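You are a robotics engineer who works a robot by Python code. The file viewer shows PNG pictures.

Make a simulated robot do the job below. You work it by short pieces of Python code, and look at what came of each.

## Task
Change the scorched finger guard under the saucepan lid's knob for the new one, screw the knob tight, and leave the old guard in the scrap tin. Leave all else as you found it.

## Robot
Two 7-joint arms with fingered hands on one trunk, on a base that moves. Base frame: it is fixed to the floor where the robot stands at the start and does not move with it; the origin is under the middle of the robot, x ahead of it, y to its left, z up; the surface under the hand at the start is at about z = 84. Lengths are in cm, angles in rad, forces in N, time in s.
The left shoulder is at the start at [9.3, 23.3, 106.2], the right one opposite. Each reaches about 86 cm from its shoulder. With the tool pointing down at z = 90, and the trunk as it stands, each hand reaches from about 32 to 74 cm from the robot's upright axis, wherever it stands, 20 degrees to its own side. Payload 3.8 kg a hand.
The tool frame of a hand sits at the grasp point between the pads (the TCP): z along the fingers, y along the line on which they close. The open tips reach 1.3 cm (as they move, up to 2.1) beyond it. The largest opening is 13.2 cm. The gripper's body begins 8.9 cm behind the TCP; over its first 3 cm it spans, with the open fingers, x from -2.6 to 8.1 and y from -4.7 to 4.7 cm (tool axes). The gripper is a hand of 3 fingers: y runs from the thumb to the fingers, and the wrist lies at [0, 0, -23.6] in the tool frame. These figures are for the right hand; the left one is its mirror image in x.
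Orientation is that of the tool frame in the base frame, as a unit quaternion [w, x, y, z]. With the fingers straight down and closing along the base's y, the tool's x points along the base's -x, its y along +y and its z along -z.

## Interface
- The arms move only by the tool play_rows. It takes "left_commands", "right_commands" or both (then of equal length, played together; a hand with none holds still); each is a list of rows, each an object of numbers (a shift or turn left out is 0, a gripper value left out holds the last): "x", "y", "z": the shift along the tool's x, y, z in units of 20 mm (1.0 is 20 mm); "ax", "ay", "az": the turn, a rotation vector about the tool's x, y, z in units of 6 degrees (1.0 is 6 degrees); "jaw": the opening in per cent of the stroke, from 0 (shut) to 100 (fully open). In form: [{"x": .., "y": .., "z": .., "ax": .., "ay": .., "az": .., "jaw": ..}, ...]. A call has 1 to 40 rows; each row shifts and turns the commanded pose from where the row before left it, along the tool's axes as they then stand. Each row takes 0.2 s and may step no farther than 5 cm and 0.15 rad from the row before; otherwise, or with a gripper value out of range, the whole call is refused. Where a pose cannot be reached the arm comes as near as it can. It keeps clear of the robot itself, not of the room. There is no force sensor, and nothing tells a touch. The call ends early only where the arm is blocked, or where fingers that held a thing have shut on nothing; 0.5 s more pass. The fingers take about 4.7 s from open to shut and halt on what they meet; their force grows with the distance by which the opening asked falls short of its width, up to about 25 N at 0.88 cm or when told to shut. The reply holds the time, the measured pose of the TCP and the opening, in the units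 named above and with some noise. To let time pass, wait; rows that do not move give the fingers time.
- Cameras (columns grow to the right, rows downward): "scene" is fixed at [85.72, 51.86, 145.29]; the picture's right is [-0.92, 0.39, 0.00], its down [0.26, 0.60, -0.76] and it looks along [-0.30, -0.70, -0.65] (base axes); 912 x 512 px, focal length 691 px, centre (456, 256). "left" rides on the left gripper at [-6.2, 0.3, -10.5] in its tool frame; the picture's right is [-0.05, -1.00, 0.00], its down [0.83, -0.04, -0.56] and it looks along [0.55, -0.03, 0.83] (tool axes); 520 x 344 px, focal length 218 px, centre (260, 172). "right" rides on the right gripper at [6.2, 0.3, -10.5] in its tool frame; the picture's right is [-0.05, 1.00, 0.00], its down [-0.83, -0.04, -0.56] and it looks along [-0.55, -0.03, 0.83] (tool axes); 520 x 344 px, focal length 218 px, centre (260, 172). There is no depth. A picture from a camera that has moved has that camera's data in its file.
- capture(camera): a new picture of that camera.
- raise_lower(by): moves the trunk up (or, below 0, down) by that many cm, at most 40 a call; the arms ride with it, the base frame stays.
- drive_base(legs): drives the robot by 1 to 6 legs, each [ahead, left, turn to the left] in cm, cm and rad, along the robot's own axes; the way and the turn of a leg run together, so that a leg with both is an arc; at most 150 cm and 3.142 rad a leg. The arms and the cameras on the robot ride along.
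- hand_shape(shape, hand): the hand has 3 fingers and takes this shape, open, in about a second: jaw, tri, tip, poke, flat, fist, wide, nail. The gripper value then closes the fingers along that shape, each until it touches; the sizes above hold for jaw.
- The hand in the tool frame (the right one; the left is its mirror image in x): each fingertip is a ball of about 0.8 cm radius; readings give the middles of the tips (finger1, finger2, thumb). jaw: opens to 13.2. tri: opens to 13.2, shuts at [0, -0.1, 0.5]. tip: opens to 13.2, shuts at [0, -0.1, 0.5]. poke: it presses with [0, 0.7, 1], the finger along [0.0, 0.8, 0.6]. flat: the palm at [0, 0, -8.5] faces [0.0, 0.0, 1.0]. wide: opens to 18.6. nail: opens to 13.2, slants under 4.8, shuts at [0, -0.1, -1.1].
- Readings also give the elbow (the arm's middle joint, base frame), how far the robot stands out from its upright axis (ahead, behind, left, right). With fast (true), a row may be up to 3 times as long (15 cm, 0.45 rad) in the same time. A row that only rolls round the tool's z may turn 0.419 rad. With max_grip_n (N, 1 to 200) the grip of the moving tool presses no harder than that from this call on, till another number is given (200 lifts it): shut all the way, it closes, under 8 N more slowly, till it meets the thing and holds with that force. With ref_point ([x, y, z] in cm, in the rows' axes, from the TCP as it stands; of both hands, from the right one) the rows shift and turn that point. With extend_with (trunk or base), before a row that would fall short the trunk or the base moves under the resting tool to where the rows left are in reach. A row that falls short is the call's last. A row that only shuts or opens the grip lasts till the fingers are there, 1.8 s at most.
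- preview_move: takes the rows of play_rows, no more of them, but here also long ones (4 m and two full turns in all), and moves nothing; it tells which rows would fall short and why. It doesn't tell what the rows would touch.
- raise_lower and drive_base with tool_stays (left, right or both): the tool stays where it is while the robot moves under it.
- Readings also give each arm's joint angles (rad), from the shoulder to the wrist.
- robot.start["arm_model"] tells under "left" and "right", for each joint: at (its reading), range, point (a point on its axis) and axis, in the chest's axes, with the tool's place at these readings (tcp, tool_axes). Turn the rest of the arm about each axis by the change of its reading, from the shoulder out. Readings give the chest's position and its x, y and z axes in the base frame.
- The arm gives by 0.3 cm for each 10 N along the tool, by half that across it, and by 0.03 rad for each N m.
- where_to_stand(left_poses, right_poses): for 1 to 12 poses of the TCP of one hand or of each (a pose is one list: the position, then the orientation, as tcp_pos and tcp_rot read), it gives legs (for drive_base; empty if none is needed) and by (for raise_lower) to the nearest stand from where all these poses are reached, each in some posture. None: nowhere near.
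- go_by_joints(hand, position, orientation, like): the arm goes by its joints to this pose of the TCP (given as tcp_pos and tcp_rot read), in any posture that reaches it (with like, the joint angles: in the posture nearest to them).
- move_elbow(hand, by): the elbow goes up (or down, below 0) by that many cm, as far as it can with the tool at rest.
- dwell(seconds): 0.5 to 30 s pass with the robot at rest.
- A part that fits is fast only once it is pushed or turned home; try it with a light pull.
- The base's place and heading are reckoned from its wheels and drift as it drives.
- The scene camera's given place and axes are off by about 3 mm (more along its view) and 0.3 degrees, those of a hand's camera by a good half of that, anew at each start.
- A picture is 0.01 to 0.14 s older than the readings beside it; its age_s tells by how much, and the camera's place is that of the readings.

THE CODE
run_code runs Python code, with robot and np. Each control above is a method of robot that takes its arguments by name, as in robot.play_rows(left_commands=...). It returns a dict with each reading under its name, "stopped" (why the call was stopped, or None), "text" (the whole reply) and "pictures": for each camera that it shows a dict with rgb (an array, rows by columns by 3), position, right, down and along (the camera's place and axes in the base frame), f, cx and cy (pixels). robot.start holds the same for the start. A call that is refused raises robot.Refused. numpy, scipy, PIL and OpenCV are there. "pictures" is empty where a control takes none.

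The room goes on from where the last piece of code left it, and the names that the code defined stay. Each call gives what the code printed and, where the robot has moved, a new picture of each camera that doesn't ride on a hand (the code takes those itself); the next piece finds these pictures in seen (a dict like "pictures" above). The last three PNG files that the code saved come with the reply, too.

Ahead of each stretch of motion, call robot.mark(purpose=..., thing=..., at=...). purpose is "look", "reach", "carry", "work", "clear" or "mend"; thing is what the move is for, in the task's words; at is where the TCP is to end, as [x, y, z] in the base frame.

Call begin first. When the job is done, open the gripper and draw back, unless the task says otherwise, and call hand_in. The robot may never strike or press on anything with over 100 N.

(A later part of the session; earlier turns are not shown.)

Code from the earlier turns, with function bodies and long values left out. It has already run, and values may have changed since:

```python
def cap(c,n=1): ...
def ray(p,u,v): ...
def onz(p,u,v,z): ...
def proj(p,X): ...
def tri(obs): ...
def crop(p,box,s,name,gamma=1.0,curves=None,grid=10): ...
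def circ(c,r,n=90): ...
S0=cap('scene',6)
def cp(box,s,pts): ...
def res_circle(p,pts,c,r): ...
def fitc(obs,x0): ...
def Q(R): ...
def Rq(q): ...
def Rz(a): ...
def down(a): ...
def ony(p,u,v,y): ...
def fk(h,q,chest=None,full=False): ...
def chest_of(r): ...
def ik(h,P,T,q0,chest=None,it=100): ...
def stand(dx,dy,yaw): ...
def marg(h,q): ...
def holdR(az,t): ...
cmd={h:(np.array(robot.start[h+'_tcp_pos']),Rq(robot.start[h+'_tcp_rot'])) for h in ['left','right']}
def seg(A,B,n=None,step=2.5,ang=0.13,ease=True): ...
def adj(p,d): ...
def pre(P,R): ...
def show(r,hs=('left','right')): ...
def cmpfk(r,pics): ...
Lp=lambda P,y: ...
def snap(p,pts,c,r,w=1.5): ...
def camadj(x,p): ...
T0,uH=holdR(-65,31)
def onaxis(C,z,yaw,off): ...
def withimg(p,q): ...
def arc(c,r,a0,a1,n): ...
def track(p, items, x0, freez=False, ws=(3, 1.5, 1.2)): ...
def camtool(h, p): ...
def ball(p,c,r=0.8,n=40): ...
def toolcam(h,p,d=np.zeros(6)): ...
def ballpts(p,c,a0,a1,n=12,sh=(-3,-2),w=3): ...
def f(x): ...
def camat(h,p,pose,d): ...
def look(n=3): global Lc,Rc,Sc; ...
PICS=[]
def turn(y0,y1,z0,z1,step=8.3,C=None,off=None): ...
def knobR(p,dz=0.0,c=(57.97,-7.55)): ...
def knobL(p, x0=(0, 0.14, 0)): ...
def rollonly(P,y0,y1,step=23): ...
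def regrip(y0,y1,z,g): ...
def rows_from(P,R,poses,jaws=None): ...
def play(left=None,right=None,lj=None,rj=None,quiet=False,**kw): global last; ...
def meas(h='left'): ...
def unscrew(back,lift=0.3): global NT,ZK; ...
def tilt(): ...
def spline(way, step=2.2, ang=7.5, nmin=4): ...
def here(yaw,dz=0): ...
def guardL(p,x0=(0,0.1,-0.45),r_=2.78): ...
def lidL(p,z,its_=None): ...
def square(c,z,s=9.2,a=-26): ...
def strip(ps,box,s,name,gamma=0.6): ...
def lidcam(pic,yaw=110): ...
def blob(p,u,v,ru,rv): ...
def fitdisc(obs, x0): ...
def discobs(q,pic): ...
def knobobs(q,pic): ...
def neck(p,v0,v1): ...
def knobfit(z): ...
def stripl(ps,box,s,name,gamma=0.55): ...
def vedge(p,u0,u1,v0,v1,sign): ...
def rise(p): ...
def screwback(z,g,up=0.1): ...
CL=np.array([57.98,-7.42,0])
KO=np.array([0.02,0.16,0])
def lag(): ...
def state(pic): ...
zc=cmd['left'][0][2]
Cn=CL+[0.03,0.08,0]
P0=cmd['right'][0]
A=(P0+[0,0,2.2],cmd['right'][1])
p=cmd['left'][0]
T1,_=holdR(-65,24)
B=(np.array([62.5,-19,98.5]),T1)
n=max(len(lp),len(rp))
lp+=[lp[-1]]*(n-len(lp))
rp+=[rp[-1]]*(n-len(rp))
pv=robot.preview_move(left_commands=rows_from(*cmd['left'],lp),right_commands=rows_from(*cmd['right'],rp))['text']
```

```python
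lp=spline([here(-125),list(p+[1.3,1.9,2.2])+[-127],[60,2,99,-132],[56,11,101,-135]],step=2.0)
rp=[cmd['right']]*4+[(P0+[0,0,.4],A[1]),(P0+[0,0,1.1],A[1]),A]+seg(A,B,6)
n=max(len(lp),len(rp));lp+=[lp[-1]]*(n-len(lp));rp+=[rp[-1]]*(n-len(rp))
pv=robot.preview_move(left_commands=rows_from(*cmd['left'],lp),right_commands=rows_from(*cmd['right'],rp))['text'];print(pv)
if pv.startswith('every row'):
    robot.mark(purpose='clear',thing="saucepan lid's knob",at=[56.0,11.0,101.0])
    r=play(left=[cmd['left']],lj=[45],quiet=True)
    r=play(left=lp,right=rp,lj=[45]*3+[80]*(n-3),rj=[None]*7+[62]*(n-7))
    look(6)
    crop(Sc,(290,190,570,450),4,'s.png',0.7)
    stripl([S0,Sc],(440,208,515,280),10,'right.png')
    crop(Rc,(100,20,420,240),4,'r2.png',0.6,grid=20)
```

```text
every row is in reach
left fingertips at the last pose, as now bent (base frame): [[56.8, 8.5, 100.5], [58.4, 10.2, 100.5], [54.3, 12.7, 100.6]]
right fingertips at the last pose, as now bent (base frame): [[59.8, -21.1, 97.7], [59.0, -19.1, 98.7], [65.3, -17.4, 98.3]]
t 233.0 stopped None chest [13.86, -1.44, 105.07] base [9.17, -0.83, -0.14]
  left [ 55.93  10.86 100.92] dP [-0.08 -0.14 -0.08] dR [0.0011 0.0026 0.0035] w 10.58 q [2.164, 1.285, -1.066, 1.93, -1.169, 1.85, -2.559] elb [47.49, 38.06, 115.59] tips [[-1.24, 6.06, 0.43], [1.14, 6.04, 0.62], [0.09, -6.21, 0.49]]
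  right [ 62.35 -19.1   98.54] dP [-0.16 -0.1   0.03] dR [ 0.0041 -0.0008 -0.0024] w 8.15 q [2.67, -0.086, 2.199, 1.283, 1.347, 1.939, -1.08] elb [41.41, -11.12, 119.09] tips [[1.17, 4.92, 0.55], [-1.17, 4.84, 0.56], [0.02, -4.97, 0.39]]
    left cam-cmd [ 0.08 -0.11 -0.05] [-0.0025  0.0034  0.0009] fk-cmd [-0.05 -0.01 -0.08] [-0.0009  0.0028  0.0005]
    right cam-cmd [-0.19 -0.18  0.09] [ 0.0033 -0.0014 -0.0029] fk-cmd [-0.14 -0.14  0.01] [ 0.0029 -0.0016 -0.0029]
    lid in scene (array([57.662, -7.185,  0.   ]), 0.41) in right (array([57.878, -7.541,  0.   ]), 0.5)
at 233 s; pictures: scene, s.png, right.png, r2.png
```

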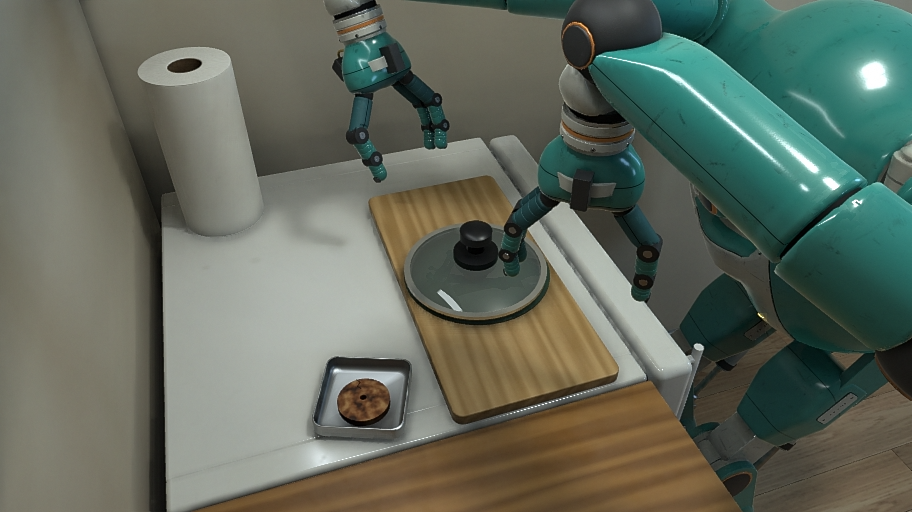

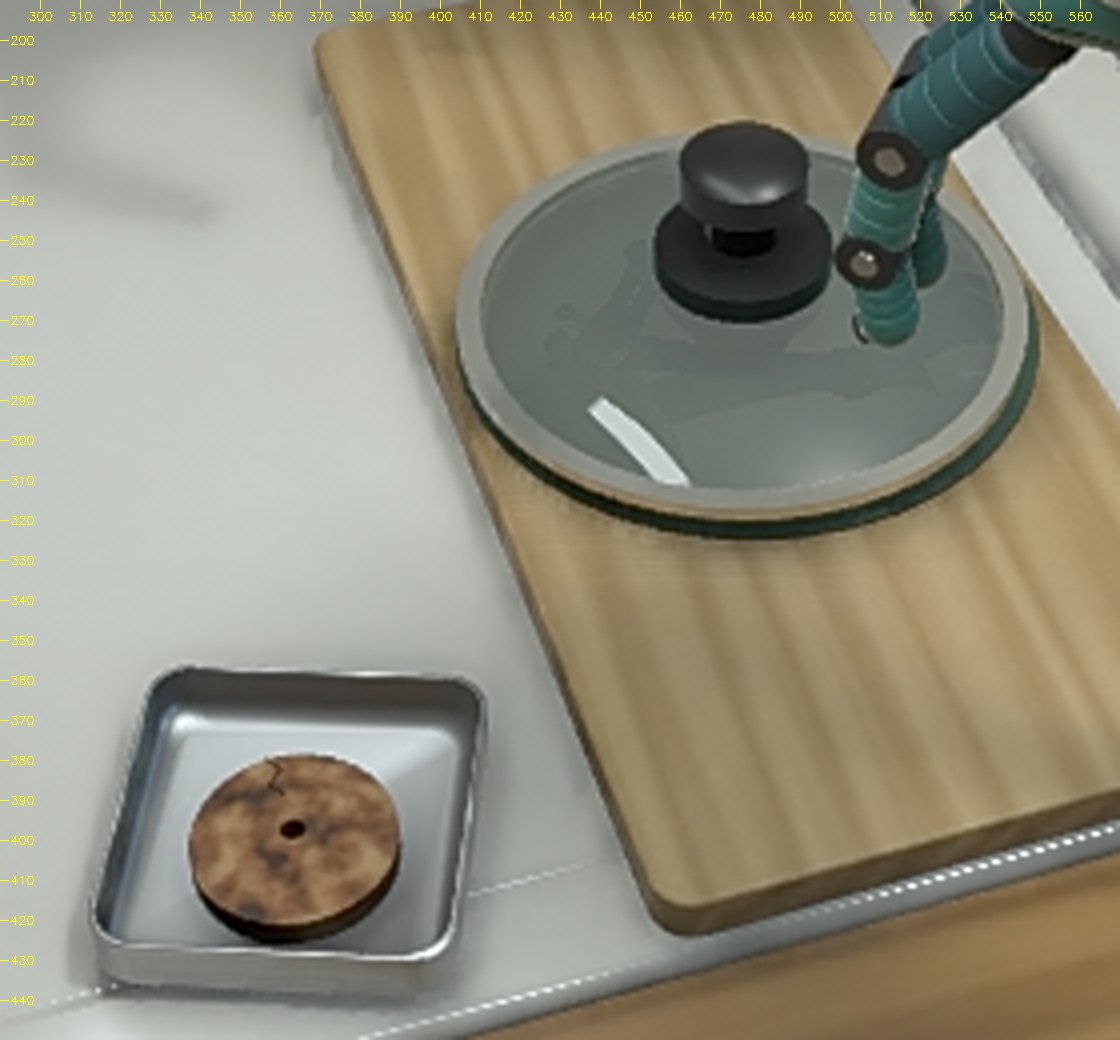

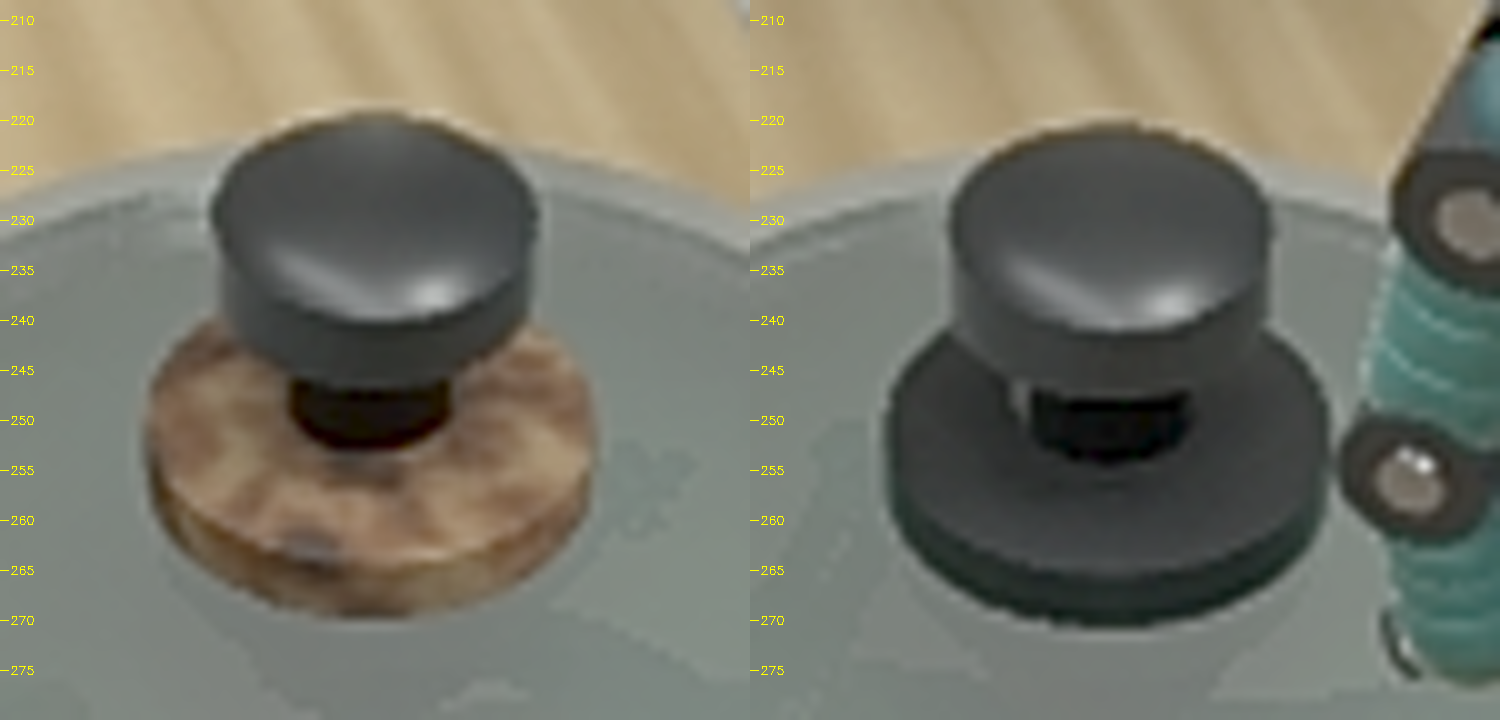

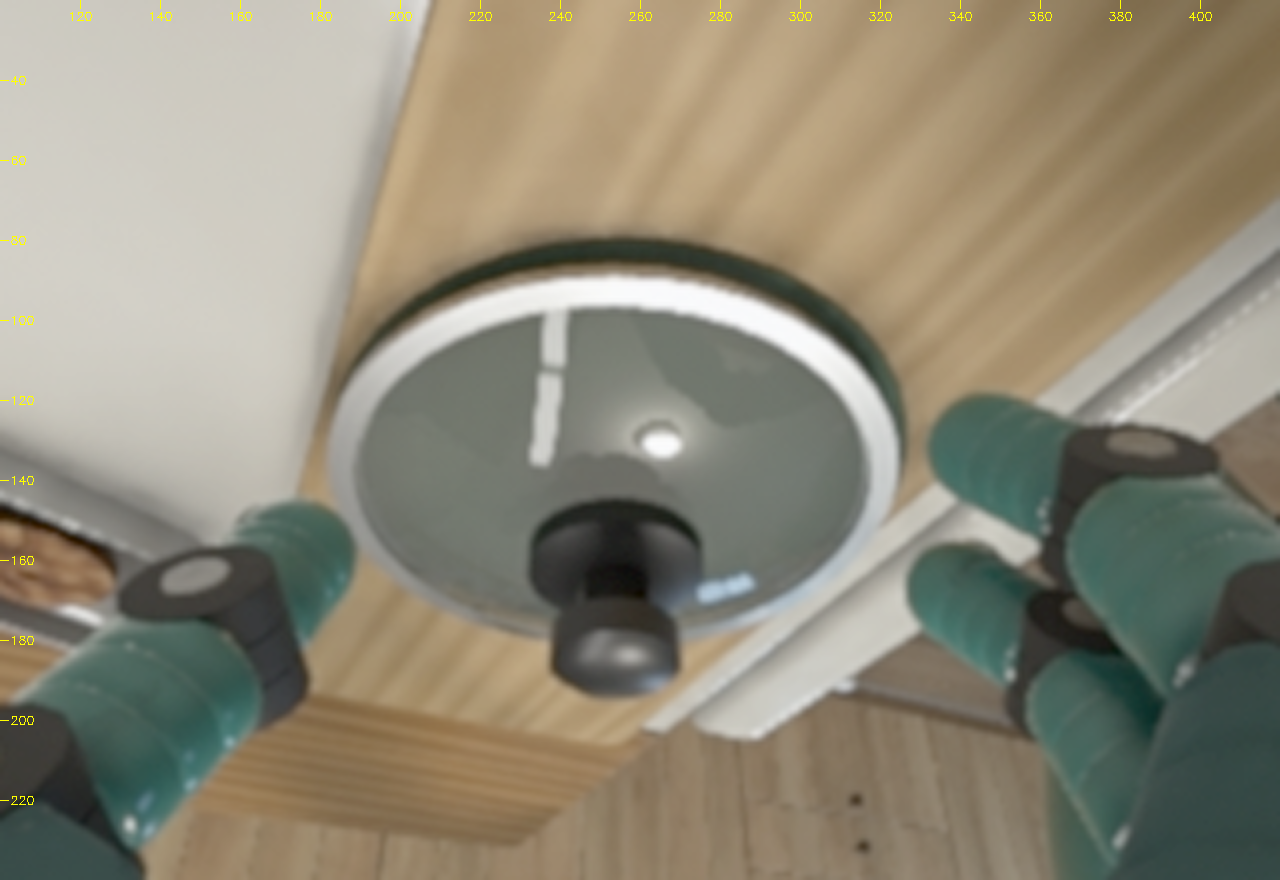

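Request:
hand_in()

```text
Handed in.
```

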